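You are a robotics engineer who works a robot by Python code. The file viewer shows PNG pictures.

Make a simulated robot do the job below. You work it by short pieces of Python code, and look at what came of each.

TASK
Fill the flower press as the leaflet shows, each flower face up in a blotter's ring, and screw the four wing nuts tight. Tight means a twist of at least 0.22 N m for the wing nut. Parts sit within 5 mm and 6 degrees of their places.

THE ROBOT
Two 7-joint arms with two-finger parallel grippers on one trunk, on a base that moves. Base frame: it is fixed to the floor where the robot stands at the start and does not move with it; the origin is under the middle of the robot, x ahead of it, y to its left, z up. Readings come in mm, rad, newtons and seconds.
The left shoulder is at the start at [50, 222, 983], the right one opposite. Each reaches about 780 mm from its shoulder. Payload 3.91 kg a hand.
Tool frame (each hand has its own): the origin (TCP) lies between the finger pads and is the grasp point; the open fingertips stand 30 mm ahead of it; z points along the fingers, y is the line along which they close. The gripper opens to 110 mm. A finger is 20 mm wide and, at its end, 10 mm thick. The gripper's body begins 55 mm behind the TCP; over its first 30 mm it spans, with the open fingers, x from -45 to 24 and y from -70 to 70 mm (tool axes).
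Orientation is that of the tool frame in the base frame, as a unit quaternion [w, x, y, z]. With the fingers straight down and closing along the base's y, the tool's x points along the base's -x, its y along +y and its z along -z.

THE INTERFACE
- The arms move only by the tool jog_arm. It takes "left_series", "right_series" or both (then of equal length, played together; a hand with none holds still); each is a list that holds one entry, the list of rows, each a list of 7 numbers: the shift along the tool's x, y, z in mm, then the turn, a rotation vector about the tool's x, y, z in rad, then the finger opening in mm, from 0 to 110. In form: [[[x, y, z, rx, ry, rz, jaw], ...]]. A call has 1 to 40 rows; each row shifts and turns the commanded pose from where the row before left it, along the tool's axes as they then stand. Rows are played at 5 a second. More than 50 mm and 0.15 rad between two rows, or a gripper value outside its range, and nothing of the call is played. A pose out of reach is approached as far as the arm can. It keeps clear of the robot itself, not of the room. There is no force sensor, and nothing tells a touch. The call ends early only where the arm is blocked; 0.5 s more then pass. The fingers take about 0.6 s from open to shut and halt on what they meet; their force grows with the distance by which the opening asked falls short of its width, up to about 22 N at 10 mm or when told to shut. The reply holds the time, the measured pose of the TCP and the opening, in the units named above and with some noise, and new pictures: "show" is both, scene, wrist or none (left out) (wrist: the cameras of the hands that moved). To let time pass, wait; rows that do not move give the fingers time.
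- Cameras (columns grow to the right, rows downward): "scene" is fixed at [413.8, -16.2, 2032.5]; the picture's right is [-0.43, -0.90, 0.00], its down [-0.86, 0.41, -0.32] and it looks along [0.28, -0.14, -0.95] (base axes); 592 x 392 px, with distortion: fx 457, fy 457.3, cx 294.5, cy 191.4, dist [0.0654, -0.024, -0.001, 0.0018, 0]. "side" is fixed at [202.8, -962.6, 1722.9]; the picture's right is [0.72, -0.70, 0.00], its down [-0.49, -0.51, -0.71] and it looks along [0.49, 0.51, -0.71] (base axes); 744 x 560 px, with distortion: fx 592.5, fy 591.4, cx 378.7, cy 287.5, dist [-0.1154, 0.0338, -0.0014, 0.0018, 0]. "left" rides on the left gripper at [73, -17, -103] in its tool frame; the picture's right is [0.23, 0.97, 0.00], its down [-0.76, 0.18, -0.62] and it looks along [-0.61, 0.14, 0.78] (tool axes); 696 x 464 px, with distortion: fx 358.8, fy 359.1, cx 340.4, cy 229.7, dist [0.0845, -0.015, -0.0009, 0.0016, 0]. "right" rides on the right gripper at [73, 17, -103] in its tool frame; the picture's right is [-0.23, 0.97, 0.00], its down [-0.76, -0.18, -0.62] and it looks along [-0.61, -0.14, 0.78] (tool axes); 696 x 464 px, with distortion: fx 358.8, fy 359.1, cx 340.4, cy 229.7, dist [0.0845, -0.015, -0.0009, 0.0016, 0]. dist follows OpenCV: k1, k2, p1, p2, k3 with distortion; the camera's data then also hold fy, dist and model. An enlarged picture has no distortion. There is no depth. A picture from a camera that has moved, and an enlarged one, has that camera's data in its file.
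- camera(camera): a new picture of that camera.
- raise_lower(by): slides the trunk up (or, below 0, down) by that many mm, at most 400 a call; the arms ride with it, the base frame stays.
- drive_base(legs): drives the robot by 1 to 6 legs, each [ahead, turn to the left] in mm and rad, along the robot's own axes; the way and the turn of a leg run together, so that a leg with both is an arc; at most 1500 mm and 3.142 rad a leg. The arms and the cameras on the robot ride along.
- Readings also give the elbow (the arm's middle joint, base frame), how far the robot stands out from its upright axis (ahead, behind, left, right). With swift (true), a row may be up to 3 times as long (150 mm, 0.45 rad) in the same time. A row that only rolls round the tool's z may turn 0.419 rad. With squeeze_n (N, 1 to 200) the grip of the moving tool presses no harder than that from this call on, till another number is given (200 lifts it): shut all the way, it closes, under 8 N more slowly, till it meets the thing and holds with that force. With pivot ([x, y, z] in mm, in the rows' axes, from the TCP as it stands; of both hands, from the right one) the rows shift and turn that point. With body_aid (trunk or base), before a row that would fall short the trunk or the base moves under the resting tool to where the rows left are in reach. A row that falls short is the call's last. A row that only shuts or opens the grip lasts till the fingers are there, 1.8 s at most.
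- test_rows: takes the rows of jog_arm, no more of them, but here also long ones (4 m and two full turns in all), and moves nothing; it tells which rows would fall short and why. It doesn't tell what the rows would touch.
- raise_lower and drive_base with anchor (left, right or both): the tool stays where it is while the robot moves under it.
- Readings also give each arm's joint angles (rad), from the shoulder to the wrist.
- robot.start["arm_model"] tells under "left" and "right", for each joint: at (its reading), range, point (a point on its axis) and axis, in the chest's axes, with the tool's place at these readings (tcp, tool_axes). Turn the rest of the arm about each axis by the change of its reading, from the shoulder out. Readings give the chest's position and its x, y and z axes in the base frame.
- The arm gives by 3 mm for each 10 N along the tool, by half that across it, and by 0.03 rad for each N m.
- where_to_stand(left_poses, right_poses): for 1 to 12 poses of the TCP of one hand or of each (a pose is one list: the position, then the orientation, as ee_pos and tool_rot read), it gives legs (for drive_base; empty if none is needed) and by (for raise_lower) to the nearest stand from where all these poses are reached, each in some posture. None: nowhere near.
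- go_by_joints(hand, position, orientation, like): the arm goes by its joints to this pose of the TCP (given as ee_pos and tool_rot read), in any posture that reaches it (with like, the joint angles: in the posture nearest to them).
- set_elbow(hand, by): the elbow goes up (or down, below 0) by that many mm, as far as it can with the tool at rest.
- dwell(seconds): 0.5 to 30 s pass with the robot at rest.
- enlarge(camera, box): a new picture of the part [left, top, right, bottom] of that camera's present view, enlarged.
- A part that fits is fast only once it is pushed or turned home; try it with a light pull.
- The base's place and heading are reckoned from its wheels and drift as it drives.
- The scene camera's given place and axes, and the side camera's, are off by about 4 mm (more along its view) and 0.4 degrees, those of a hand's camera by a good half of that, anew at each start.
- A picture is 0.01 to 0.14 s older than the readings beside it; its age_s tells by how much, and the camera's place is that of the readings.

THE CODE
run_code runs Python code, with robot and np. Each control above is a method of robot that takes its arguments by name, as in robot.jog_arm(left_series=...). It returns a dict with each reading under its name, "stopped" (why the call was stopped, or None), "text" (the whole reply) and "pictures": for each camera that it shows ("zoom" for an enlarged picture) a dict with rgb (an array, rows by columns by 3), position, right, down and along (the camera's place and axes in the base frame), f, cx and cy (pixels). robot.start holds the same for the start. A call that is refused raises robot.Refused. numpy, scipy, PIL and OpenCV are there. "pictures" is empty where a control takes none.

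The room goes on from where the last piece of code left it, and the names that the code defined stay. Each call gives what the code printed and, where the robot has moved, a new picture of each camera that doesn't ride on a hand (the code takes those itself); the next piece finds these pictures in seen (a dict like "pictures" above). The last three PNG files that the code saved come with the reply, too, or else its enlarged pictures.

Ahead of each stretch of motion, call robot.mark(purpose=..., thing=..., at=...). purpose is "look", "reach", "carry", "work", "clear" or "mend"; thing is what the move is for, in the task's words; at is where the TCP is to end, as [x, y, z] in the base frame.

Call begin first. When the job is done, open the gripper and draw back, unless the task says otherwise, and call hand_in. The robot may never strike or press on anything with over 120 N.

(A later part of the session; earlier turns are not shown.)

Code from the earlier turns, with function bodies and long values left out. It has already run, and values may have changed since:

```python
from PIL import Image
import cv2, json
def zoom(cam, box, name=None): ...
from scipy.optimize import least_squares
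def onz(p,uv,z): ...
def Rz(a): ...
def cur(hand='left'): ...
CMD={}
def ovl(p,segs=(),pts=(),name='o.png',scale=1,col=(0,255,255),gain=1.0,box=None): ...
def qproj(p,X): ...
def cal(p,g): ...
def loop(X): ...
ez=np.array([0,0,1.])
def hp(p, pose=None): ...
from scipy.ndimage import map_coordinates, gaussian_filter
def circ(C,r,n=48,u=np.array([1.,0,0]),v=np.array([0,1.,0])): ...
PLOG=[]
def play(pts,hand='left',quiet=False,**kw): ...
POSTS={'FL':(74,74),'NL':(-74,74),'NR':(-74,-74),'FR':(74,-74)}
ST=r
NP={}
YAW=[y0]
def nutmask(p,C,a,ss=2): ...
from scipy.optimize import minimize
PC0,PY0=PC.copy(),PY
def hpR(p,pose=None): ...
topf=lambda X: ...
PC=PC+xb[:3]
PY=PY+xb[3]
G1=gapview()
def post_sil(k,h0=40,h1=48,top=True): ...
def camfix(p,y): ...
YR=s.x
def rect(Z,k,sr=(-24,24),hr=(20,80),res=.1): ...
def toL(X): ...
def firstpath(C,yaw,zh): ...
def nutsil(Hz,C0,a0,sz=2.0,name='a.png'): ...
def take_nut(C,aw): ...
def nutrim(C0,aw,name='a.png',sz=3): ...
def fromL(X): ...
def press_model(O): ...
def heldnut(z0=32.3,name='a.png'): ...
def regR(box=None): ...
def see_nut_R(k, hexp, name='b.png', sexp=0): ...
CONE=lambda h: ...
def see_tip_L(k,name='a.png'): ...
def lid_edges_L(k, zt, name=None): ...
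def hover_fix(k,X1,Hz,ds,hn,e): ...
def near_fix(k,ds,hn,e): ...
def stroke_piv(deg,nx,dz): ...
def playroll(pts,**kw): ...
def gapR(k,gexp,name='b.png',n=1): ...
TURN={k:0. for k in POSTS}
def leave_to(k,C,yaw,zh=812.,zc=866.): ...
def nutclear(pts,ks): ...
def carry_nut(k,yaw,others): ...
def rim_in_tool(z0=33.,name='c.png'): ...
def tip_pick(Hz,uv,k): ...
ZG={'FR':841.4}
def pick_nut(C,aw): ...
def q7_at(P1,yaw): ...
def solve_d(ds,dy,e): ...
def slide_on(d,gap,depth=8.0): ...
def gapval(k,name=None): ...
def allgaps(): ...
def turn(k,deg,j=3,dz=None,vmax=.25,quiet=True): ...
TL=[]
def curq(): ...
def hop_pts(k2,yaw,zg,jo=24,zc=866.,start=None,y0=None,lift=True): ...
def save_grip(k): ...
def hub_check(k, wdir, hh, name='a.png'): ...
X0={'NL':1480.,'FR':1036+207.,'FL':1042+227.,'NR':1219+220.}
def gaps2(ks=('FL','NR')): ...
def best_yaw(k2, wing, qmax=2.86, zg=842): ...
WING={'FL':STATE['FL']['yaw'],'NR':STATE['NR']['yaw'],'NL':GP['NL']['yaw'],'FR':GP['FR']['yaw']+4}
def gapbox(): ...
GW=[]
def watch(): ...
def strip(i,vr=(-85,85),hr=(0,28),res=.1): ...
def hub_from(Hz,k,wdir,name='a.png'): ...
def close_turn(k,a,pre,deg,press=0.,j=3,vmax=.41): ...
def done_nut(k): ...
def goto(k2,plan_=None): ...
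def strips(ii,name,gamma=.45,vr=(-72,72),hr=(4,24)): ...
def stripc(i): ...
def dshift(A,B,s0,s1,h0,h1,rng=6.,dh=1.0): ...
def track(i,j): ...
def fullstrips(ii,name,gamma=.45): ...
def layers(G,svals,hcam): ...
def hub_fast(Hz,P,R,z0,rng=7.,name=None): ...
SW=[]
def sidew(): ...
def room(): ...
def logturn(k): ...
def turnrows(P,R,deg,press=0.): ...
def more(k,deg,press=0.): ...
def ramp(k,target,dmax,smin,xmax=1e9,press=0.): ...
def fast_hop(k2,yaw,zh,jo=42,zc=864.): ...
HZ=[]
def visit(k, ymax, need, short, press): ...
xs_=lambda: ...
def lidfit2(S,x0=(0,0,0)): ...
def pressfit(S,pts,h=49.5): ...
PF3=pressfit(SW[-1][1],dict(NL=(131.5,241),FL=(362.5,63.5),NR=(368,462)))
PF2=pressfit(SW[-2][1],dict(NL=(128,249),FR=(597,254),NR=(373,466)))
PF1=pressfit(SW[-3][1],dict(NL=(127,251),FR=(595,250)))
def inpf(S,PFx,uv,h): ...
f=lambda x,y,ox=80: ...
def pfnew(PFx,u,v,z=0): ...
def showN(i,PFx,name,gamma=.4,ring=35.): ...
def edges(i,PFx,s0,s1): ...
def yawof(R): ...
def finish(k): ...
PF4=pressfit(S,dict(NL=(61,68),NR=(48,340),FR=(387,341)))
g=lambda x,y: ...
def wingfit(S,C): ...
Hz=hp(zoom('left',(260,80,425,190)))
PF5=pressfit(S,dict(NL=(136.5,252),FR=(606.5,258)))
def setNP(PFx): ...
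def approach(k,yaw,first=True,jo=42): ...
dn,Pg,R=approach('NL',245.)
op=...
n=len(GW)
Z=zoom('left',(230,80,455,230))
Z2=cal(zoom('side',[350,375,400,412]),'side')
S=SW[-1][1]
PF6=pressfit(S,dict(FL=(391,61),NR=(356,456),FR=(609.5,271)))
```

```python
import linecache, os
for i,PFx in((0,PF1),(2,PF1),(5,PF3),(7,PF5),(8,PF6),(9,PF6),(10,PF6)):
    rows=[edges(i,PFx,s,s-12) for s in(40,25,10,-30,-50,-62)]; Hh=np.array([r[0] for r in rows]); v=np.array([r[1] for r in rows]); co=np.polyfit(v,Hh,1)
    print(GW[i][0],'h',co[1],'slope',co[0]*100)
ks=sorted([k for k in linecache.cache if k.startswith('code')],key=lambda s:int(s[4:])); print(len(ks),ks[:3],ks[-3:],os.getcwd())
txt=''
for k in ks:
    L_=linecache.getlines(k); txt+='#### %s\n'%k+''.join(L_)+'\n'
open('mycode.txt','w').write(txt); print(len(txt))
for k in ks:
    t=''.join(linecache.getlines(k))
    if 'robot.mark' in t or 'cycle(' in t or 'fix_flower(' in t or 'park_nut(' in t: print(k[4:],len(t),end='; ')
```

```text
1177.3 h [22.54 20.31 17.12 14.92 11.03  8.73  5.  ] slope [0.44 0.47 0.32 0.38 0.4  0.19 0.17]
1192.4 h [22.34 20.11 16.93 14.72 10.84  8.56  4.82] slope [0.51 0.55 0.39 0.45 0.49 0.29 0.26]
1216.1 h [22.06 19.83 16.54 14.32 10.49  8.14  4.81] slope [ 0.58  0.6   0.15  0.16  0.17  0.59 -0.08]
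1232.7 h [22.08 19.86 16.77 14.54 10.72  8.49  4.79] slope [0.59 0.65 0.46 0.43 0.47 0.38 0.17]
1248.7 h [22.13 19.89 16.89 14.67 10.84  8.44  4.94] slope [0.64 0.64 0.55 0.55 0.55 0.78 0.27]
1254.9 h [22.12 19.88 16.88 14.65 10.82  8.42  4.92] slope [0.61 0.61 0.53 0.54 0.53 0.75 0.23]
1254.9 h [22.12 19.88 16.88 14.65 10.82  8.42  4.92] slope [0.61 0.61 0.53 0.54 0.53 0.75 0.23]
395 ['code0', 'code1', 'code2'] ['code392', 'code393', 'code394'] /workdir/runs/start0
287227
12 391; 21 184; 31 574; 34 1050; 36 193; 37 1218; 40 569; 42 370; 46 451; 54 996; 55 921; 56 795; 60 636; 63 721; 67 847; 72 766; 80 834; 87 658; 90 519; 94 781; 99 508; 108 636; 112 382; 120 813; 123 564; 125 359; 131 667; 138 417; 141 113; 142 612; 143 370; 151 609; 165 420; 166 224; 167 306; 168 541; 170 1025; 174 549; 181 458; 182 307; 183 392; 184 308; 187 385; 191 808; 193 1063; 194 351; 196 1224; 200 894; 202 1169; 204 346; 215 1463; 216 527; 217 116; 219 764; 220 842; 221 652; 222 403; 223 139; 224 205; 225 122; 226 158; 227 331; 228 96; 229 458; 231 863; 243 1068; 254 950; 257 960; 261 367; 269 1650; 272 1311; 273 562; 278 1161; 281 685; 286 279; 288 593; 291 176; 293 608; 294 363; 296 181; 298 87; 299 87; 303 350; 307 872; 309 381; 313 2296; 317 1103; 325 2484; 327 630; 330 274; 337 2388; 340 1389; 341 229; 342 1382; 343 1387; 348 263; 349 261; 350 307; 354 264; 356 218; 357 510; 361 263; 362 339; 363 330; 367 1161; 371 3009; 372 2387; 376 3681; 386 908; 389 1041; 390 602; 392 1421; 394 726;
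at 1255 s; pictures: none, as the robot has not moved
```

```python
os.remove('mycode.txt')
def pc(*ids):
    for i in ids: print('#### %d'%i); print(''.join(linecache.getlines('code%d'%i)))
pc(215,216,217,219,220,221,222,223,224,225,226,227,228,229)
```

```text
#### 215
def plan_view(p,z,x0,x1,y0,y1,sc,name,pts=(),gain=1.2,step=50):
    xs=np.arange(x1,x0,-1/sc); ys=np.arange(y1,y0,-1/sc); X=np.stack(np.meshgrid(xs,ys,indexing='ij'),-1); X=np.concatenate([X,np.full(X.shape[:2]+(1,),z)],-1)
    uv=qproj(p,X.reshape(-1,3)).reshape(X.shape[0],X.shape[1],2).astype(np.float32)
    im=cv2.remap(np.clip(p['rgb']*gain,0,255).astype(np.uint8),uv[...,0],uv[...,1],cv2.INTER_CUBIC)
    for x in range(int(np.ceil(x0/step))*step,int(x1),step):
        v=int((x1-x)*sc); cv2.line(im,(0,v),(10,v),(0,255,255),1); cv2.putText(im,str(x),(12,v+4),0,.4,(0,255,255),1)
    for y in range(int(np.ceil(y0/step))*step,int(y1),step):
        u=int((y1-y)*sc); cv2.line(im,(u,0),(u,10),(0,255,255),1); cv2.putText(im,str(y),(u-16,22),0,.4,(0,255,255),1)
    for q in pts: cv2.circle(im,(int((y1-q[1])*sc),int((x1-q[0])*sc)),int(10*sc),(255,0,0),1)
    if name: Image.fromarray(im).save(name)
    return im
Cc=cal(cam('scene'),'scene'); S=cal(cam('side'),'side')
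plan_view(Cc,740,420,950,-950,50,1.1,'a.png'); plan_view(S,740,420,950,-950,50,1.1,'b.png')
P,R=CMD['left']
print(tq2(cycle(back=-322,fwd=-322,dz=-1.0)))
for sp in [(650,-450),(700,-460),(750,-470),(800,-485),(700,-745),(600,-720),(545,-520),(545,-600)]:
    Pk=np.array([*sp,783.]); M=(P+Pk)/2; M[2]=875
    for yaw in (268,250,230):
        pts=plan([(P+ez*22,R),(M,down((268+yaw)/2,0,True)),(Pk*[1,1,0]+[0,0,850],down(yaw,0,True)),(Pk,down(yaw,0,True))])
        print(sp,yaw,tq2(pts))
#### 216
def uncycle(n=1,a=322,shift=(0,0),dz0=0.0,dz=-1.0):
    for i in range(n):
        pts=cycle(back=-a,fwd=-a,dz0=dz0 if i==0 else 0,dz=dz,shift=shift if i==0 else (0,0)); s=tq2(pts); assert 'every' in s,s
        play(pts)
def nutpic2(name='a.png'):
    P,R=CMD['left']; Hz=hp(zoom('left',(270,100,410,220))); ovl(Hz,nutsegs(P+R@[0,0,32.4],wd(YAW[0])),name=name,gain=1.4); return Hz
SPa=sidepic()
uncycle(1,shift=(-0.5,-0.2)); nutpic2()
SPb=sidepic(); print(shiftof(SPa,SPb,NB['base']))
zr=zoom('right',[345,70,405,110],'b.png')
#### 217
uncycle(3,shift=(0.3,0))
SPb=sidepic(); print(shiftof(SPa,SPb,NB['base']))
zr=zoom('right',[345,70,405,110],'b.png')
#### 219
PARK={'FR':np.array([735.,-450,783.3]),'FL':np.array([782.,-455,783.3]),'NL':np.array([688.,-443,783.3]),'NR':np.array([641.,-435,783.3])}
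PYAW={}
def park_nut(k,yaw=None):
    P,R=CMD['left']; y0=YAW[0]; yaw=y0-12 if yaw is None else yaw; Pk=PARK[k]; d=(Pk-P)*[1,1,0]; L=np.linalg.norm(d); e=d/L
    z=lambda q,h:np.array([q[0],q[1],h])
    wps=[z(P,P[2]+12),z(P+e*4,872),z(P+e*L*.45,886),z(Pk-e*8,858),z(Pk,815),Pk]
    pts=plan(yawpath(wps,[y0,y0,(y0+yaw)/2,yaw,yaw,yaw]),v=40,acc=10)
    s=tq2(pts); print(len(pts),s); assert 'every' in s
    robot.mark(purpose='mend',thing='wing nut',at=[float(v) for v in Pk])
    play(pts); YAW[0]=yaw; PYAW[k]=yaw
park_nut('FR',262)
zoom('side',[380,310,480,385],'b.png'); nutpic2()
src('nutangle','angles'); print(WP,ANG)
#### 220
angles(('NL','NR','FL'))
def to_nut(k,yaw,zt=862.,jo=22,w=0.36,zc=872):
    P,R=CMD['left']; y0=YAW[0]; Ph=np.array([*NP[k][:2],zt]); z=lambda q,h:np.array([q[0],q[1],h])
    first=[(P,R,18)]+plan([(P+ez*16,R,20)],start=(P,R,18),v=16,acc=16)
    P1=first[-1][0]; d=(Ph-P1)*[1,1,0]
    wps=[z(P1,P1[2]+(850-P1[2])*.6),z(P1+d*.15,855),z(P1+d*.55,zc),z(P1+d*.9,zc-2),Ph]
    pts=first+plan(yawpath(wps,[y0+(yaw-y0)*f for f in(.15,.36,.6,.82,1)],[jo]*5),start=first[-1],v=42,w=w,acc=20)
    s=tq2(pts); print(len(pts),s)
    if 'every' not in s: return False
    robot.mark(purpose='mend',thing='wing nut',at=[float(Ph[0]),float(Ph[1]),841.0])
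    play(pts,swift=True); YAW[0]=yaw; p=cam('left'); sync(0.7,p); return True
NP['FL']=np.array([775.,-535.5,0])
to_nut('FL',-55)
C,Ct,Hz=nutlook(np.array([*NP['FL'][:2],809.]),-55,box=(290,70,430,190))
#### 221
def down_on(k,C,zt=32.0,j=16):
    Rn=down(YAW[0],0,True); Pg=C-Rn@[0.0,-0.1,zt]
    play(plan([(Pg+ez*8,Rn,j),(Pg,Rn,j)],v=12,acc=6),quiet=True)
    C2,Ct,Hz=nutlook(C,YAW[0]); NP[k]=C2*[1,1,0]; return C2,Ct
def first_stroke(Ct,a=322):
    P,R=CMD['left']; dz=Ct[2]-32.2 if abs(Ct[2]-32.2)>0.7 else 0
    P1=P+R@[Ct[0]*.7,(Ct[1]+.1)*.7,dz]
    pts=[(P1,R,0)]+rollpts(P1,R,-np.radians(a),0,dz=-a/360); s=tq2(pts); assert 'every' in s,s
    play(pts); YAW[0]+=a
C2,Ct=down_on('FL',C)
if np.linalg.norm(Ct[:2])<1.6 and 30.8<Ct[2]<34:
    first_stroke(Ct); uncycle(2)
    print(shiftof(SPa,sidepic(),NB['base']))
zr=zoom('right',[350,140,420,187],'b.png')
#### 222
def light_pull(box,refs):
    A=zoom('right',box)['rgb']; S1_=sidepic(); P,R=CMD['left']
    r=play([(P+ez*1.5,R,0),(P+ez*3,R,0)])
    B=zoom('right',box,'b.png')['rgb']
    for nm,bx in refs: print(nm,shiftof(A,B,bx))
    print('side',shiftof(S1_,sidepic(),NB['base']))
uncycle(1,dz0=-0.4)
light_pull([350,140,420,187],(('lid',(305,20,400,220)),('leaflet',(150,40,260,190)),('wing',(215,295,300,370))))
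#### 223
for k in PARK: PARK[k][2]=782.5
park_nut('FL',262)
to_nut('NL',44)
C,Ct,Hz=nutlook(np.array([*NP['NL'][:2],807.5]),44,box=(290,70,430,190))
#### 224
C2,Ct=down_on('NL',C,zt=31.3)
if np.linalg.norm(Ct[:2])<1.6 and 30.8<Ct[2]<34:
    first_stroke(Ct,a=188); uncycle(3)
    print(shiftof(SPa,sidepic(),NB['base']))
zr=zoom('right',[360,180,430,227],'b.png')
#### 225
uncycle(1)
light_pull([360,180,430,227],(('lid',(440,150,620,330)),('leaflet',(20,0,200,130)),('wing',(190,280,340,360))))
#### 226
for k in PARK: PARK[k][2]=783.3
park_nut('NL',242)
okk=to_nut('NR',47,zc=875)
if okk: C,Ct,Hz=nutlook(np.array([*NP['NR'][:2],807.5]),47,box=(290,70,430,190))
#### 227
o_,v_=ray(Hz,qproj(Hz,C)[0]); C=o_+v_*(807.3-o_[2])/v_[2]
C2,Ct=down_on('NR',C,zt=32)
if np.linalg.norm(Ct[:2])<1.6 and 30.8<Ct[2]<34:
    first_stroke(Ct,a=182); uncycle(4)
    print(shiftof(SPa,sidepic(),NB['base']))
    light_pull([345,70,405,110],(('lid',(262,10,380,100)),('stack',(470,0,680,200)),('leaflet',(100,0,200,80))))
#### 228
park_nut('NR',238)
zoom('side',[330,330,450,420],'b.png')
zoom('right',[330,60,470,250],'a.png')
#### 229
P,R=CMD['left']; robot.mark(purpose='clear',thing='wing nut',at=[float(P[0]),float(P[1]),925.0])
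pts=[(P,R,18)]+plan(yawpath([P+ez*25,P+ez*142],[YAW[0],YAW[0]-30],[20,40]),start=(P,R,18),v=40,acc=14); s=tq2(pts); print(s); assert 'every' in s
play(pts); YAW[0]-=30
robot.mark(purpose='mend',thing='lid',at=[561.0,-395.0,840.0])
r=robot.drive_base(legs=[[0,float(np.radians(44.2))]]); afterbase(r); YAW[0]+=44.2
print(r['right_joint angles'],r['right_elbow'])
at 1255 s; pictures: none, as the robot has not moved
```

```python
sidew(); A_,B_=SW[-2][1],SW[-1][1]; print(SW[-2][0],SW[-1][0])
def wingfit2(S,C,a0):
    uv=qproj(S,C[None])[0].round().astype(int); im=S['rgb'].astype(float); f=np.clip((0.30-im[...,2]/(im[...,0]+1))/0.14+.5,0,1); sl=(slice(max(0,uv[1]-60),uv[1]+60),slice(max(0,uv[0]-60),uv[0]+60))
    s=minimize(lambda x:((nutmask(S,C+[x[0],x[1],0],x[2],2)-f)[sl]**2).sum(),[0,0,a0],method='Nelder-Mead',options=dict(initial_simplex=np.array([[0,0,a0],[.7,0,a0],[0,.7,a0],[0,0,a0+6]]),xatol=.05,fatol=.2,maxfev=90)); return s.x
for k,a0 in(('FL',20),('NR',84),('FR',116)):
    C=PF6[0]+Rz(PF6[1])@np.array([*POSTS[k],49.]); print(k,wingfit2(A_,C,a0),wingfit2(B_,C,a0))
cr=lambda S,c:cv2.resize(S['rgb'][max(0,c[1]-50):max(0,c[1]-50)+100,c[0]-55:c[0]+55],None,fx=3.5,fy=3.5,interpolation=cv2.INTER_CUBIC)
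Image.fromarray(np.vstack([np.hstack([cr(S,c) for c in((391,61),(356,456),(609,271))]) for S in(A_,B_)])).save('a.png')
track(9,10); track(8,9)
```

```text
1248.7 1254.9
FL [ 1.41  1.46 15.97] [ 1.48  1.48 18.14]
NR [ 0.06  0.24 83.64] [ 0.04  0.19 85.04]
FR [  0.21   0.38 114.41] [  0.18   0.42 114.71]
1255->1255 post -0.00 | mid corner -0.02(0.3) top corner -0.01(0.8) low corner +0.02(0.7) pNL +0.01(0.8) pFL +0.00(1.0) pNR -0.01(0.8) pFR +0.00(1.0) yNL +0.00(0.9) yFL +0.01(0.9) yNR -0.01(0.9) yFR -0.01(1.0)
1249->1255 post -0.00 | mid corner -4.37(0.3) top corner -0.12(0.6) low corner -0.12(0.4) pNL -0.04(0.8) pFL -0.04(0.9) pNR +0.00(0.7) pFR -0.03(1.0) yNL -0.05(0.7) yFL -0.12(0.9) yNR -0.14(0.8) yFR +0.00(0.6)
at 1255 s; pictures: a.png
```

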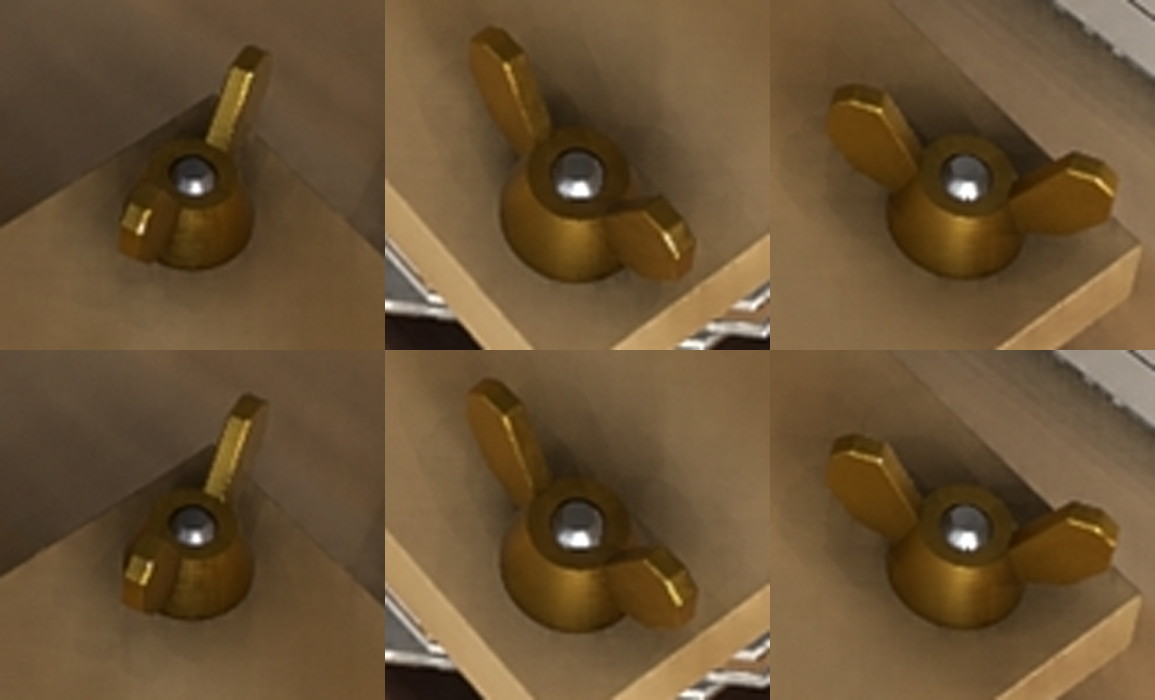

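```python
def edgesG(G,lamf,s0,s1,spec):
    c=(G['s']<=s0)&(G['s']>=s1); pr=np.log(G['im'][:,c].mean(1)+6); hs=G['h']; res=hs[0]-hs[1]; g=np.gradient(gaussian_filter(pr,(.09/res,0)),axis=0)
    X=PC+(s0+s1)/2*G['e']; w=(X-G['o'])*[1,1,0]; hc=G['o'][2]-PC[2]; out=[]
    for u,h0,sg,ch in spec:
        lam=lamf(w,u); hp_=hc+(h0-hc)/lam; m=np.where(abs(hs-hp_)<1.3)[0]; j=m[(sg*g[m,ch]).argmax()]; y=sg*g[j-1:j+2,ch]; d=np.clip(.5*(y[0]-y[2])/(y[0]-2*y[1]+y[2]),-1,1); out.append(hc+(hs[j]-d*res-hc)*lam)
    return np.array(out),topf(G['o']+lamf(w,-86)*w)[1]
SPEC=[(-85,22.3,1,2),(-85,20.1,-1,2),(-85,16.9,1,2),(-85,14.7,-1,2),(-85,10.8,1,2),(-86,4.9,1,2),(-86,2.7,-1,2)]
def slopesG(G,PFx,ss,spec=SPEC):
    n=Rz(PY+PFx[1]-PF1[1])[:,0]; lamf=lambda w,u:((pfnew(PFx,u,0)-G['o'])@n)/(w@n)
    rows=[edgesG(G,lamf,s,s-12,spec) for s in ss]; Hh=np.array([r[0] for r in rows]); v=np.array([r[1] for r in rows]); co=np.polyfit(v,Hh,1); print('h',co[1],'slope',co[0]*100,'v',v.round(0)); return Hh
for nm in('G1','G2'):
    G=globals()[nm]
    if isinstance(G,dict) and 'im' in G: print(nm,G['im'].shape,topf(G['o']),G['s'][[0,-1]],G['h'][[0,-1]])
Image.fromarray(np.clip(255*(G1['im']/255.)**.45,0,255).astype(np.uint8)[::2,::2]).save('a.png')
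G=strip(10,(-85,85),(-12,52),res=.08); Image.fromarray(np.clip(255*(G['im']/255.)**.55,0,255).astype(np.uint8)[::2,::2]).save('b.png')
slopesG(G,PF6,(40,25,10,-30,-50,-62),SPEC+[(-90,38,0,0)][:0]);
Gb=strip(0,(-85,85),(-12,52),res=.08); slopesG(Gb,PF1,(40,25,10,-30,-50,-62));
```

```text
G1 (460, 2000, 3) [-289.57  -61.36   14.4 ] [100.  -99.9] [42.  -3.9]
G2 (280, 1700, 3) [-355.47   62.86   13.95] [ 85.  -84.9] [28.   0.1]
h [22.15 19.9  16.89 14.66 10.8   4.92  2.74] slope [0.61 0.61 0.54 0.54 0.53 0.23 0.21] v [ 40.  28.  17. -14. -30. -39.]
h [22.57 20.33 17.13 14.92 11.02  5.    2.8 ] slope [0.44 0.47 0.32 0.38 0.4  0.17 0.14] v [ 41.  30.  18. -13. -29. -39.]
at 1255 s; pictures: a.png, b.png
```

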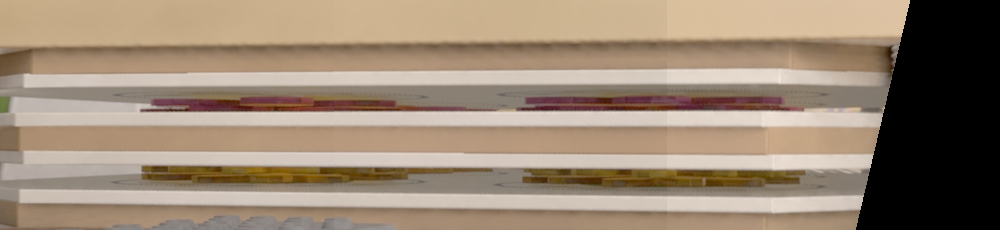

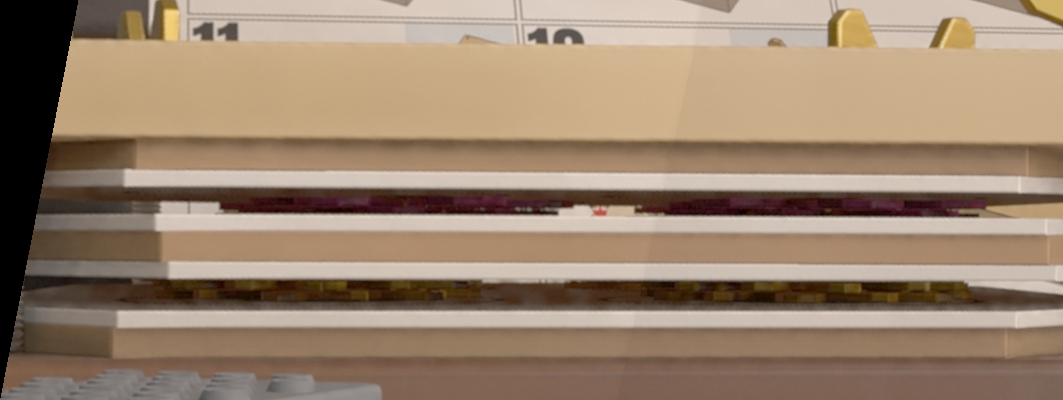

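```python
slopesG(G1,PF1,(88,70,50,30,10,-15,-38),[(u,h+d,s,c) for (u,h,s,c),d in zip(SPEC,(.6,.6,.6,.6,.6,.6,.6))]);
for G_,PFx in((G,PF6),(Gb,PF1)):
    Hh=slopesG(G_,PFx,(40,25,10,-30,-50,-62),[(-90,38.1,-1,2),(-90,26.1,1,0),(-86,-1.2,-1,1)]); print(Hh.T)
```

```text
h [23.64 20.41 18.33 16.16 12.26  6.28  2.99] slope [ 0.05  0.66  0.1   0.28  0.1  -0.29 -2.11] v [ 44.  30.  14.  -1. -15. -33. -49.]
h [38.14 25.13 -0.88] slope [-0.1   0.21  0.25] v [ 40.  28.  17. -14. -30. -39.]
[[38.01 37.93 38.76 37.76 37.57 38.83]
 [25.28 25.18 25.09 25.05 25.07 25.09]
 [-0.78 -0.82 -0.84 -0.91 -0.96 -0.99]]
h [38.47 25.55 -0.83] slope [0.08 0.56 0.18] v [ 41.  30.  18. -13. -29. -39.]
[[38.51 38.45 38.5  38.34 39.   38.05]
 [25.78 25.74 25.63 25.43 25.4  25.35]
 [-0.76 -0.77 -0.8  -0.86 -0.88 -0.91]]
at 1255 s; pictures: none, as the robot has not moved
```

```python
Hh=slopesG(G1,PF1,(88,70,50,30,10,-15,-38),[(u,h+1.45,s,c) for (u,h,s,c) in SPEC]); print(Hh.T)
Hh=slopesG(Gb,PF1,(46,30,15,0,-15,-30,-45,-60,-72)); print(Hh.T)
Hh=slopesG(G,PF6,(50,35,15,0,-15,-30,-45,-62)); print(Hh.T)
```

```text
h [24.06 21.99 18.33 16.17 12.36  6.61  4.49] slope [0.13 0.29 0.1  0.3  0.4  0.27 0.31] v [ 44.  30.  14.  -1. -15. -33. -49.]
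[[24.09 24.09 24.1  24.09 24.04 24.   23.98]
 [22.12 22.07 22.03 22.   21.95 21.89 21.84]
 [18.3  18.4  18.37 18.38 18.28 18.28 18.27]
 [16.3  16.26 16.2  16.18 16.11 16.06 16.03]
 [12.52 12.48 12.43 12.41 12.28 12.21 12.16]
 [ 6.73  6.69  6.64  6.61  6.57  6.51  6.49]
 [ 4.63  4.58  4.53  4.5   4.45  4.39  4.33]]
h [22.57 20.33 17.13 14.91 11.03  5.    2.8 ] slope [0.44 0.47 0.38 0.37 0.4  0.17 0.13] v [ 45.  33.  22.  11.  -1. -13. -25. -37. -47.]
[[22.75 22.7  22.69 22.64 22.58 22.52 22.46 22.4  22.35]
 [20.55 20.49 20.43 20.37 20.33 20.28 20.21 20.15 20.11]
 [17.32 17.28 17.17 17.04 17.18 17.14 17.1  16.99 16.87]
 [15.08 15.05 14.99 14.93 14.91 14.88 14.83 14.78 14.74]
 [11.19 11.15 11.12 11.07 11.03 10.99 10.92 10.86 10.83]
 [ 5.07  5.06  5.04  5.02  5.01  4.98  4.96  4.94  4.92]
 [ 2.86  2.85  2.84  2.82  2.81  2.79  2.77  2.75  2.73]]
h [22.15 19.9  16.99 14.66 10.81  5.06  2.74] slope [ 0.59  0.62  0.59  0.52  0.52 -0.23  0.22] v [ 48.  36.  21.   9.  -2. -14. -26. -39.]
[[22.4  22.37 22.28 22.21 22.14 22.07 21.99 21.9 ]
 [20.21 20.12 20.03 19.96 19.89 19.81 19.74 19.66]
 [17.08 17.09 17.   17.94 16.77 16.83 16.78 16.65]
 [14.89 14.85 14.77 14.69 14.66 14.59 14.52 14.44]
 [11.04 10.99 10.92 10.87 10.82 10.76 10.65 10.59]
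 [ 5.02  5.    4.97  4.94  4.93  4.9   5.83  4.83]
 [ 2.84  2.81  2.78  2.76  2.74  2.71  2.67  2.66]]
at 1255 s; pictures: none, as the robot has not moved
```

```python
def faceview(i,PFx,face,off,tr,hr=(-4,42),res=.06):
    t,Zs,pose=GW[i]; Zs=[camfix(hpR(z_,pose),YR) for z_ in Zs]; ts=np.arange(tr[0],tr[1],res*2); hs=np.arange(hr[1],hr[0],-res); T_,H=np.meshgrid(ts,hs)
    c=PC+(PFx[0]-PF1[0]); Q=Rz(PY+PFx[1]-PF1[1]); L_=np.stack([T_,T_*0+off,H],-1) if face=='v' else np.stack([T_*0+off,-T_,H],-1); X=(c+L_@Q.T).reshape(-1,3); out=np.zeros((len(X),3))
    for Z in Zs:
        uv=qproj(Z,X); m=(uv>1).all(1)&(uv[:,0]<Z['rgb'].shape[1]-2)&(uv[:,1]<Z['rgb'].shape[0]-2)
        out[m]=np.stack([map_coordinates(Z['rgb'][...,c_].astype(float),[uv[m,1],uv[m,0]],order=1) for c_ in range(3)],-1)
    return out.reshape(*T_.shape,3),ts,hs
def faceedges(im,ts,hs,tc,spec,w=5,rng=1.0):
    out=[]
    for t in tc:
        pr=np.log(im[:,abs(ts-t)<w].mean(1)+6); res=hs[0]-hs[1]; g=np.gradient(gaussian_filter(pr,(.07/res,0)),axis=0); row=[]
        for h0,sg,ch in spec:
            m=np.where(abs(hs-h0)<rng)[0]; j=m[(sg*g[m,ch]).argmax()]; y=sg*g[j-1:j+2,ch]; row.append(hs[j]-np.clip(.5*(y[0]-y[2])/(y[0]-2*y[1]+y[2]),-1,1)*res)
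        out.append(row)
    return np.array(out).T
im,ts,hs=faceview(6,PF4,'v',-85.5,(-100,100)); Image.fromarray(np.clip(255*(im/255.)**.55,0,255).astype(np.uint8)).save('a.png')
sp=[(22.6,1,2),(20.3,-1,2),(17,1,2),(14.8,-1,2),(10.9,1,2),(8.6,-1,2),(4.9,1,2),(2.7,-1,2)]
tc=np.array([-44,-30,-15,0,15,30,44]); Hh=faceedges(im,ts,hs,tc,sp,rng=1.3); print(Hh); print(np.polyfit(tc,Hh.T,1)*[[100],[1]])
```

```text
[[21.52 21.52 21.53 21.52 21.54 21.53 21.51]
 [19.45 19.42 19.38 19.34 19.31 19.28 19.39]
 [16.52 16.45 16.44 16.29 16.1  16.04 15.99]
 [14.29 14.25 14.2  14.14 14.04 13.99 13.92]
 [10.37 10.33 10.3  10.26 10.16 10.12 10.08]
 [ 8.07  8.03  7.99  7.38  8.01  8.03  8.  ]
 [ 5.01  5.03  5.05  5.05  4.97  4.98  4.96]
 [ 2.91  2.9   2.9   2.89  2.77  2.78  2.79]]
[[ 0.   -0.13 -0.66 -0.43 -0.35 -0.05 -0.08 -0.18]
 [21.52 19.37 16.26 14.12 10.23  7.93  5.01  2.85]]
at 1255 s; pictures: a.png
```

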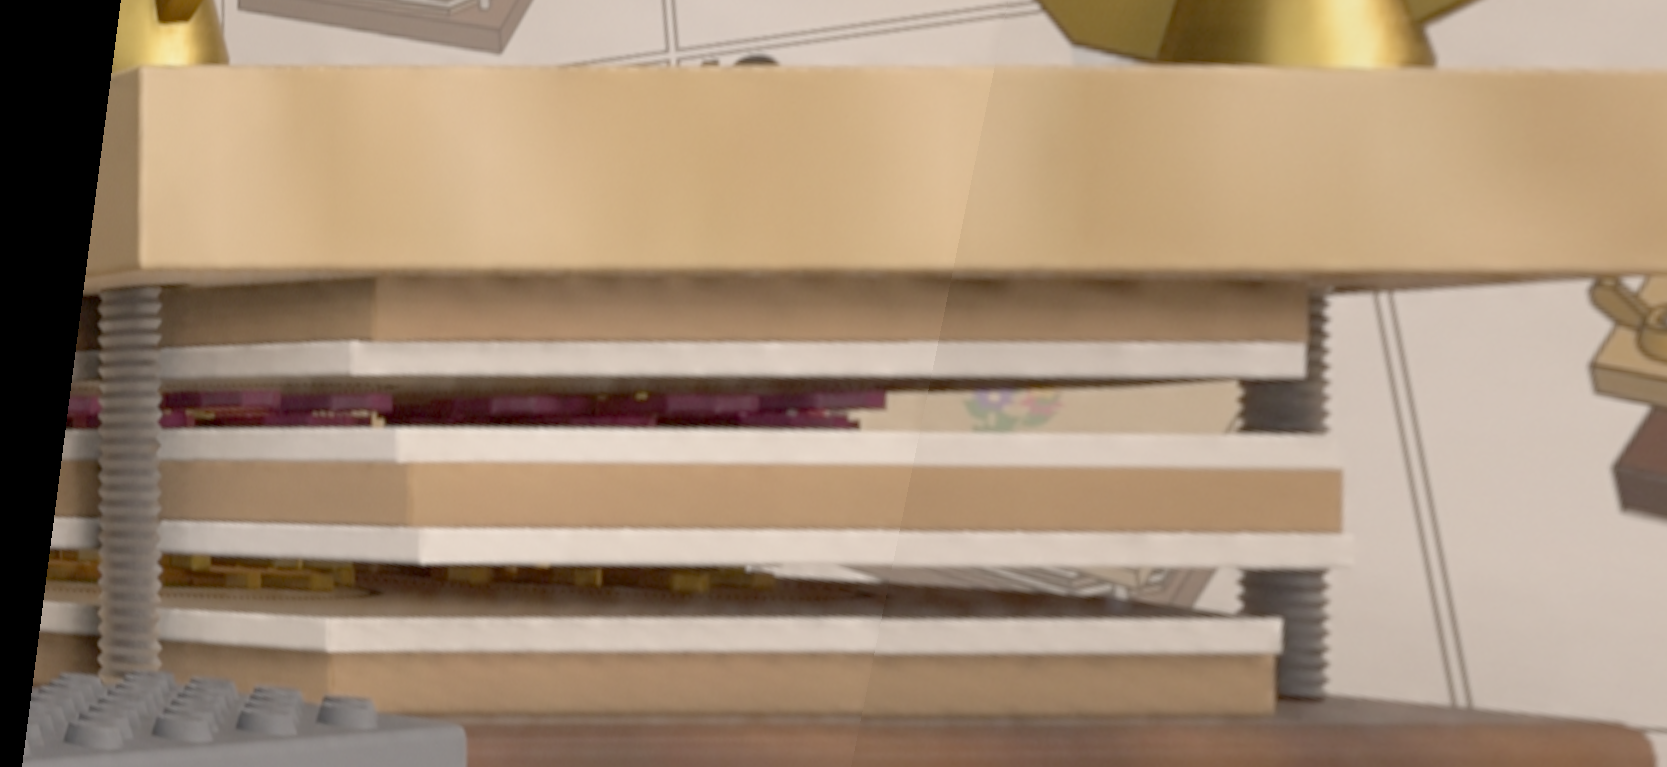

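```python
def campf(i,PFx):
    o=camfix(hpR(GW[i][1][0],GW[i][2]),YR)['position']; c=PC+(PFx[0]-PF1[0]); return (Rz(-(PY+PFx[1]-PF1[1]))@(o-c))[:2]
def sline(i,PFx,s):
    G=stripc(i); c=PC+(PFx[0]-PF1[0]); return campf(i,PFx),(Rz(-(PY+PFx[1]-PF1[1]))@(PC+s*G['e']-c))[:2]
def tangent(o,X,side):
    d=(X-o)/np.linalg.norm(X-o); n=np.array([-d[1],d[0]]); return n,n@o-side*23.3   # side +1: left edge of the flower
def meet(*ls): return np.linalg.lstsq(np.array([l[0] for l in ls]),np.array([l[1] for l in ls]),rcond=None)[0]
o4=campf(6,PF4); print(o4,campf(10,PF6))
print('posts in oblique view: NR',-100+129*.12,'FR',-100+1284*.12,[ (o4+(np.array(POSTS[k])-o4)*((-85.5-o4[1])/(POSTS[k][1]-o4[1])))[0].round(1) for k in('NR','FR')])
for nm,t,s in(('yellow FR',-100+778*.12,-4.6),('pink FR',-100+886*.12,-12.)):
    print(nm,meet(tangent(o4,np.array([t,-85.5]),-1),tangent(*sline(5,PF3,s+.7),1)))
print([(h[0],h[1]) for h in HZ])
ims=[]
for t,k,Hz_,P,R,z0,w in HZ:
    a,q1,q2=hub_fast(Hz_,P,R,z0,rng=6.); uv=qproj(Hz_,(P+R@a)[None])[0].round().astype(int); uv=np.clip(uv,70,[625,393])
    im=cv2.resize(np.clip(255*(Hz_['rgb'][uv[1]-70:uv[1]+70,uv[0]-70:uv[0]+70]/255.)**.6,0,255).astype(np.uint8),None,fx=2.5,fy=2.5,interpolation=cv2.INTER_CUBIC); cv2.putText(im,f'{t:.0f} {k}',(5,20),0,.6,(255,255,255),1); ims.append(im)
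while len(ims)%4: ims.append(ims[0]*0)
Image.fromarray(np.vstack([np.hstack(ims[i:i+4]) for i in range(0,len(ims),4)])).save('a.png')
```

```text
[-229.49 -237.06] [-367.41   16.27]
posts in oblique view: NR -84.52 FR 54.079999999999984 [np.float64(-85.0), np.float64(52.6)]
yellow FR [ 31.33 -31.5 ]
pink FR [ 33.76 -40.17]
[(1211.1, 'FR'), (1219.6, 'FL'), (1226.2, 'NL'), (1236.0, 'NL')]
at 1255 s; pictures: a.png
```

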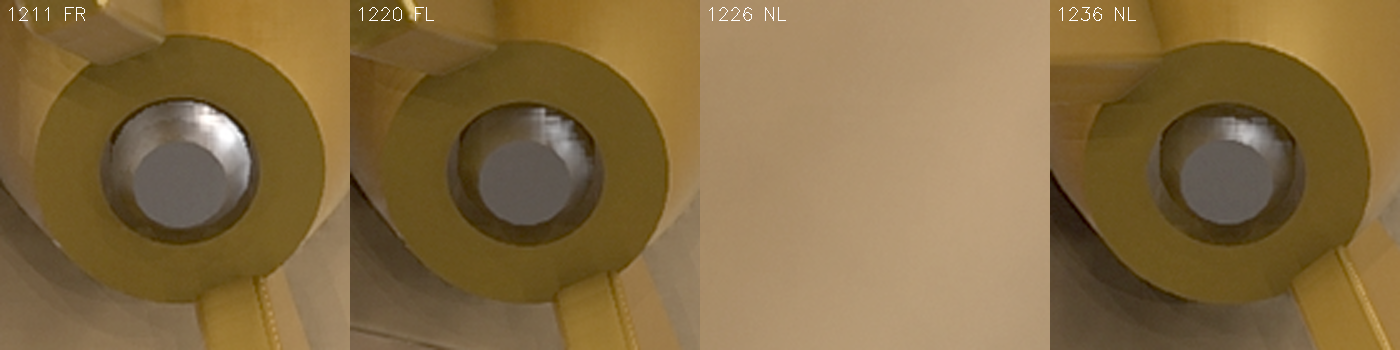

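```python
def circfit(Z,C,r,n,rng,thr=1.2,it=(1,.5)):
    # centre (in the plane through C) and radius of a circle, by its strongest colour edge
    an=np.arange(72)*np.pi/36; U=np.stack([np.cos(an),np.sin(an),0*an],1); x=np.array([0,0,r],float); im=gaussian_filter(Z['rgb'].astype(float),(.8,.8,0))
    for f_ in it:
        rr=np.arange(-rng*f_,rng*f_+.001,.02); X=C+[x[0],x[1],0]+U[:,None]*(x[2]+rr)[None,:,None]; uv=qproj(Z,X.reshape(-1,3))
        v=np.stack([map_coordinates(im[...,c],[uv[:,1],uv[:,0]],order=1,mode='nearest') for c in range(3)],-1).reshape(72,len(rr),3)
        g=n(v); j=np.clip(g.argmax(1),1,len(rr)-2); w=g[np.arange(72),j]; Q=(np.array([x[0],x[1],0])+U*(x[2]+rr[j])[:,None])[:,:2]; m=w>np.percentile(w,25)
        s=least_squares(lambda y:np.linalg.norm(Q[m]-y[:2],axis=1)-y[2],x,loss='cauchy',f_scale=.04); x=s.x
    return C+[x[0],x[1],0],x[2],float(np.median(np.abs(s.fun)))
gmag=lambda v:np.linalg.norm(np.gradient(gaussian_filter(np.log(v+10),(0,2.5,0)),axis=1),axis=2)
def gblue(v):
    q=gaussian_filter(v[...,2]/(v[...,0]+3),(0,2.5)); return -np.gradient(q,axis=1)
def protr(Z,C,name=None):
    C1,r1,e1=circfit(Z,C,6.25,gmag,.7); C2,r2,e2=circfit(Z,C1,3.4,gblue,.35)
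    o=np.array(Z['position']); d=(C1-o); hdir=d*[1,1,0]/np.linalg.norm(d[:2]); tn_=np.linalg.norm(d[:2])/-d[2]
    # flat of the tip: the most even grey disc
    best=None; im=Z['rgb'].astype(float); gg=np.array([(a,b,0) for a in np.arange(-1.8,1.81,.2) for b in np.arange(-1.8,1.81,.2) if a*a+b*b<3.1])
    for h in np.arange(-2.4,1.8,.1):
        uv=qproj(Z,C1+ez*h+gg); v=np.stack([map_coordinates(im[...,c],[uv[:,1],uv[:,0]],order=1) for c in range(3)],-1); sc=v.std(0).sum()/v.mean()
        if best is None or sc<best[0]: best=(sc,h)
    C3,r3,e3=circfit(Z,C1+ez*best[1],2.0,gmag,.35); Cm=(C1+C2)/2
    k_=(C3[2]-o[2])/d[2]; sh=(C3-(o+(Cm-o)*k_))[:2]; hh=(sh@hdir[:2])/tn_
    if name: ovl(Z,loop(circ(C1,r1))+loop(circ(C2,r2))+loop(circ(C3,r3)),name=name,scale=1.5,gain=1.4)
    return dict(h=round(float(hh),3),side=round(float(sh@[-hdir[1],hdir[0]]),3),r=np.round([r1,r2,r3],2).tolist(),e=np.round([e1,e2,e3],3).tolist(),conc=(C2-C1)[:2].round(2).tolist(),C=Cm)
for t,k,Hz_,P,R,z0,w in HZ+[(1229,'NR',None,0,0,0,0)]:
    if t==1226.2 or Hz_ is None: continue
    a,q1,q2=hub_fast(Hz_,P,R,z0,rng=6.); print(t,k,protr(Hz_,P+R@a,name='a.png'))
Pn,Rn_=[p for p in PLOG if abs(p[2]['time_s']-1229)<.7][-1][0][-1][:2]
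a,q1,q2=hub_fast(Hz,Pn,Rn_,46.8,rng=6.); print('NR 1229',a,protr(Hz,Pn+Rn_@a,name='b.png'))
```

```text
1211.1 FR {'h': 1.346, 'side': 0.029, 'r': [6.15, 3.17, 2.0], 'e': [0.013, 0.042, 0.016], 'conc': [0.06, -0.01], 'C': array([ 768.47, -650.69,  808.23])}
1219.6 FL {'h': 0.523, 'side': 0.053, 'r': [6.13, 3.31, 2.0], 'e': [0.012, 0.027, 0.016], 'conc': [0.09, 0.26], 'C': array([ 771.17, -503.98,  808.91])}
1236.0 NL {'h': 0.366, 'side': -0.026, 'r': [6.14, 3.38, 2.0], 'e': [0.011, 0.041, 0.016], 'conc': [-0.01, 0.28], 'C': array([ 620.5 , -508.8 ,  809.19])}
NR 1229 [ 2.  -1.4 46.8] {'h': 1.62, 'side': -0.019, 'r': [6.19, 3.06, 2.04], 'e': [0.011, 0.009, 0.029], 'conc': [0.01, 0.02], 'C': array([ 561.84, -512.07,  807.23])}
at 1255 s; pictures: a.png, b.png
```

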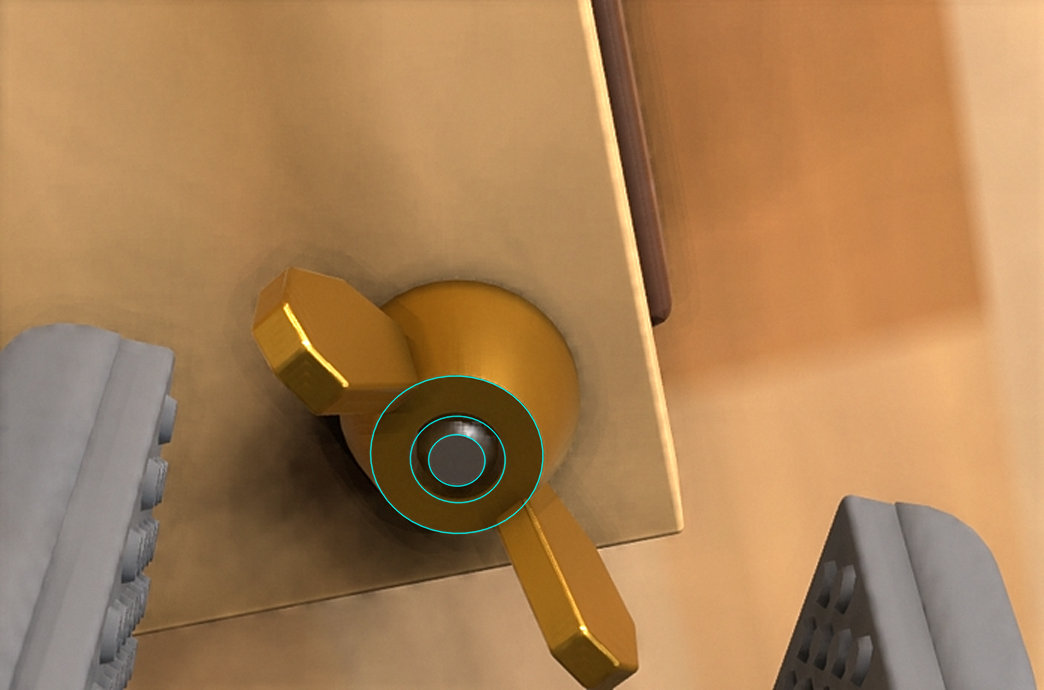

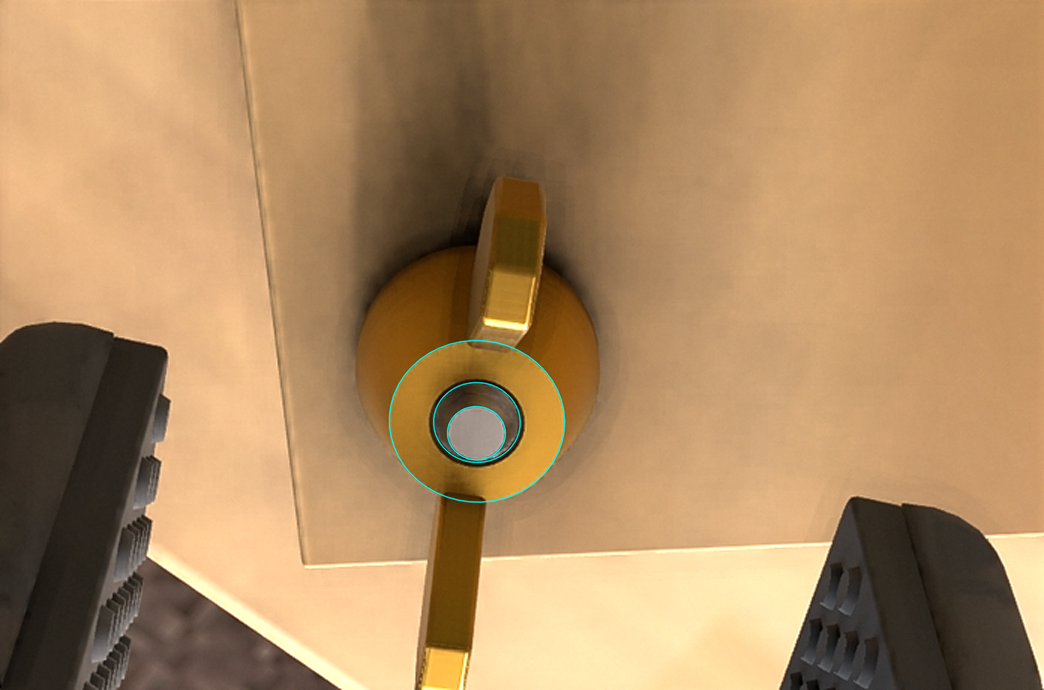

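```python
def protr(Z,C,name=None,hr=(-2.,2.2)):
    C1,r1,e1=circfit(Z,C,6.15,gmag,.7,it=(1,.5,.3)); o=np.array(Z['position']); d=(C1-o); hdir=d*[1,1,0]/np.linalg.norm(d[:2]); tn_=np.linalg.norm(d[:2])/-d[2]
    best=None; im=Z['rgb'].astype(float); gg=np.array([(a,b,0) for a in np.arange(-1.8,1.81,.2) for b in np.arange(-1.8,1.81,.2) if a*a+b*b<3.1])
    for h in np.arange(*hr,.1):
        uv=qproj(Z,C1+ez*h+gg); v=np.stack([map_coordinates(im[...,c],[uv[:,1],uv[:,0]],order=1) for c in range(3)],-1); sc=v.std(0).sum()/v.mean()
        if best is None or sc<best[0]: best=(sc,h)
    C3,r3,e3=circfit(Z,C1+ez*best[1],2.0,gmag,.35)
    sh=(C3-C1)[:2]; hh=best[1]-(sh@hdir[:2])/tn_
    if name: ovl(Z,loop(circ(C1,r1))+loop(circ(C3,r3)),name=name,scale=1.2,gain=1.4)
    return dict(h=round(float(hh),3),h0=round(float(best[1]),1),side=round(float(sh@[-hdir[1],hdir[0]]),3),r=np.round([r1,r3],2).tolist(),e=np.round([e1,e3],3).tolist(),C=C1)
for t,k,Hz_,P,R,z0,w in HZ:
    if t==1226.2: continue
    a,q1,q2=hub_fast(Hz_,P,R,z0,rng=6.); print(t,k,protr(Hz_,P+R@a))
a,q1,q2=hub_fast(Hz,Pn,Rn_,46.8,rng=6.); print('NR 1229',protr(Hz,Pn+Rn_@a))
Z=hp(zoom('left',(240,100,360,180))); P,R=CMD['left']; C=onz(Z,(0,0),808.5)
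uv=np.array([(222*225/696+230-240)*696/120,(190*150/464+80-100)*464/80]); C=onz(Z,uv,808.5); print(C,protr(Z,C,name='a.png'))
```

```text
1211.1 FR {'h': 1.081, 'h0': 1.2, 'side': -0.005, 'r': [6.14, 2.0], 'e': [0.01, 0.013], 'C': array([ 768.43, -650.69,  808.23])}
1219.6 FL {'h': 0.835, 'h0': 0.8, 'side': -0.012, 'r': [6.13, 2.0], 'e': [0.01, 0.016], 'C': array([ 771.12, -504.11,  808.91])}
1236.0 NL {'h': 0.37, 'h0': 0.5, 'side': 0.012, 'r': [6.14, 2.0], 'e': [0.011, 0.016], 'C': array([ 620.51, -508.94,  809.19])}
NR 1229 {'h': 1.003, 'h0': 1.3, 'side': -0.018, 'r': [6.19, 2.04], 'e': [0.012, 0.027], 'C': array([ 561.83, -512.08,  807.23])}
[ 635.72 -498.15  808.5 ] {'h': 0.808, 'h0': 0.9, 'side': -0.011, 'r': [6.08, 1.98], 'e': [0.011, 0.012], 'C': array([ 635.61, -497.97,  808.5 ])}
at 1255 s; pictures: a.png
```

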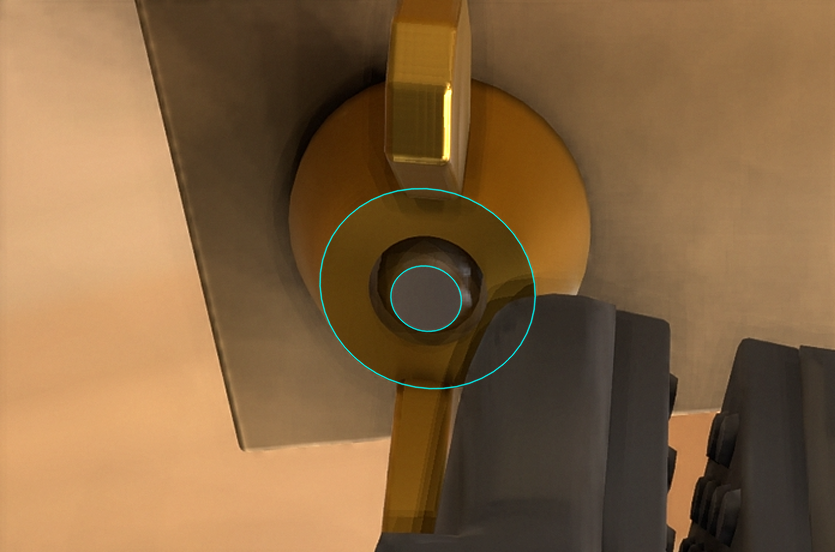

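```python
import inspect
s_=inspect.getsource(protr).replace('hh=best[1]-(sh@hdir[:2])/tn_','hh=best[1]+(sh@hdir[:2])/tn_'); exec(s_)
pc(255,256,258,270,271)
```

```text
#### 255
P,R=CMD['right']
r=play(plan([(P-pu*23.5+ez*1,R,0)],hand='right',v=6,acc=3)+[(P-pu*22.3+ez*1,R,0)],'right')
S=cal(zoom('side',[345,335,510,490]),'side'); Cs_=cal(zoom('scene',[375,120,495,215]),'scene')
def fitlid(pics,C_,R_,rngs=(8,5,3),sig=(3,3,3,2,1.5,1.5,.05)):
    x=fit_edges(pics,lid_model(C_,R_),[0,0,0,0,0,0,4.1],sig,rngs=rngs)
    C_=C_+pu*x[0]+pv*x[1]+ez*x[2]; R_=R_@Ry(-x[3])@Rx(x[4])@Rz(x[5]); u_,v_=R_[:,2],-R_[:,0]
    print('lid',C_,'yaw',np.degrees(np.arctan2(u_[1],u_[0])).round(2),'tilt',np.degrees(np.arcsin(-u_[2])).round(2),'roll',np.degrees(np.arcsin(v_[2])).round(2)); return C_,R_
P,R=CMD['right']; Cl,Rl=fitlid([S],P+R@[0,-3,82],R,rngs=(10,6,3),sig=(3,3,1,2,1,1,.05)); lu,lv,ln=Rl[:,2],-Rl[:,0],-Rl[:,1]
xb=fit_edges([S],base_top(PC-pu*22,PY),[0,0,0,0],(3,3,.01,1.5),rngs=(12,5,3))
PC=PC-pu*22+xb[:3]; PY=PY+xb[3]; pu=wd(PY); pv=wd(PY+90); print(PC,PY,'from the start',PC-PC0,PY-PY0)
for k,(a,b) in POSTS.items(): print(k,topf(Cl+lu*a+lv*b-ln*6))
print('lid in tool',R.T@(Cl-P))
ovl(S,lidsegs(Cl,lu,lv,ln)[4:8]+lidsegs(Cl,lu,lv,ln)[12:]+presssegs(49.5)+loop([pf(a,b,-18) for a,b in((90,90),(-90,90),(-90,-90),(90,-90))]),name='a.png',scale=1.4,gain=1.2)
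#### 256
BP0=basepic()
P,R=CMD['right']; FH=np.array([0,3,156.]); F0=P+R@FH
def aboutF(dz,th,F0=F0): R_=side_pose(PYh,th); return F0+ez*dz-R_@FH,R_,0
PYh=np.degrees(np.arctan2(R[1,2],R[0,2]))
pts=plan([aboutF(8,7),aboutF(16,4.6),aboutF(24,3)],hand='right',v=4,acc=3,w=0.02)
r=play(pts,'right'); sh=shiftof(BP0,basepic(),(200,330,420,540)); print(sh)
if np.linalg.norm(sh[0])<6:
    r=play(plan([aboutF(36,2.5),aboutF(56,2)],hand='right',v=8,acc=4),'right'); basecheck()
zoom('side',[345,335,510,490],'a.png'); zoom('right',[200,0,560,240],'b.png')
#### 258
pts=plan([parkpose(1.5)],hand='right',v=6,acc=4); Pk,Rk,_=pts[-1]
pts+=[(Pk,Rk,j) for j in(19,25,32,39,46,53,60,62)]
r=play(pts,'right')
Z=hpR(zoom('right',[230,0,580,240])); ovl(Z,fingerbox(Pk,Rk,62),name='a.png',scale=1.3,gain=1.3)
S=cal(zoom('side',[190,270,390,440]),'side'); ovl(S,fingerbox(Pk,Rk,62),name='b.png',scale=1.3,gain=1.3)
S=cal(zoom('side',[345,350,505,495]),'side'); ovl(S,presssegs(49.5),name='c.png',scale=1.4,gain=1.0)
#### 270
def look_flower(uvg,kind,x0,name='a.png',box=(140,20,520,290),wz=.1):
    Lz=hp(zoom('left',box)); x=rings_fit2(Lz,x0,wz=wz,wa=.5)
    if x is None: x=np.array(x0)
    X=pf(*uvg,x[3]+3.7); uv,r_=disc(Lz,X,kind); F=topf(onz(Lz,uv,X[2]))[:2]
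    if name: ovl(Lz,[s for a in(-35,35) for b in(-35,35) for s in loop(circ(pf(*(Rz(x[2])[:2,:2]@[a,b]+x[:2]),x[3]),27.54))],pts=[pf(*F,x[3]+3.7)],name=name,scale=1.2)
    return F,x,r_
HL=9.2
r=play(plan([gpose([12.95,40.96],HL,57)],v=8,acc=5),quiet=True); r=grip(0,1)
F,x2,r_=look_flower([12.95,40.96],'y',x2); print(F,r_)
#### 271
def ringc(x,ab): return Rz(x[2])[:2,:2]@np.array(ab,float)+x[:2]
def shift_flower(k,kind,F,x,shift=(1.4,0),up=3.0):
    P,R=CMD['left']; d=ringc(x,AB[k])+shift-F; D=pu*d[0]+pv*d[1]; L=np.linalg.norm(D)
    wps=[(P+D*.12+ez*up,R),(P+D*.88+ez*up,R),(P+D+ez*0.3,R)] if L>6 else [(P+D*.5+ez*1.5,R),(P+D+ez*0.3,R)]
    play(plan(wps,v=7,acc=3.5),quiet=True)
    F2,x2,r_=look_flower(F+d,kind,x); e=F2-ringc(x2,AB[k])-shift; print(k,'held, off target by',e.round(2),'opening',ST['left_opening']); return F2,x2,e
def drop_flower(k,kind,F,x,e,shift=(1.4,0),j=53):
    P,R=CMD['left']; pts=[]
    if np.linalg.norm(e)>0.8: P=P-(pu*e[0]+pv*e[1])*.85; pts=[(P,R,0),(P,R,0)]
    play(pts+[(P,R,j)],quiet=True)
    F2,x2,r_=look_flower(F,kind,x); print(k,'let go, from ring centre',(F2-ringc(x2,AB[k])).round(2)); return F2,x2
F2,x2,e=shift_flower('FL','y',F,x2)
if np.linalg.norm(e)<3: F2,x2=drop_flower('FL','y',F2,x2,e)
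at 1255 s; pictures: none, as the robot has not moved
```

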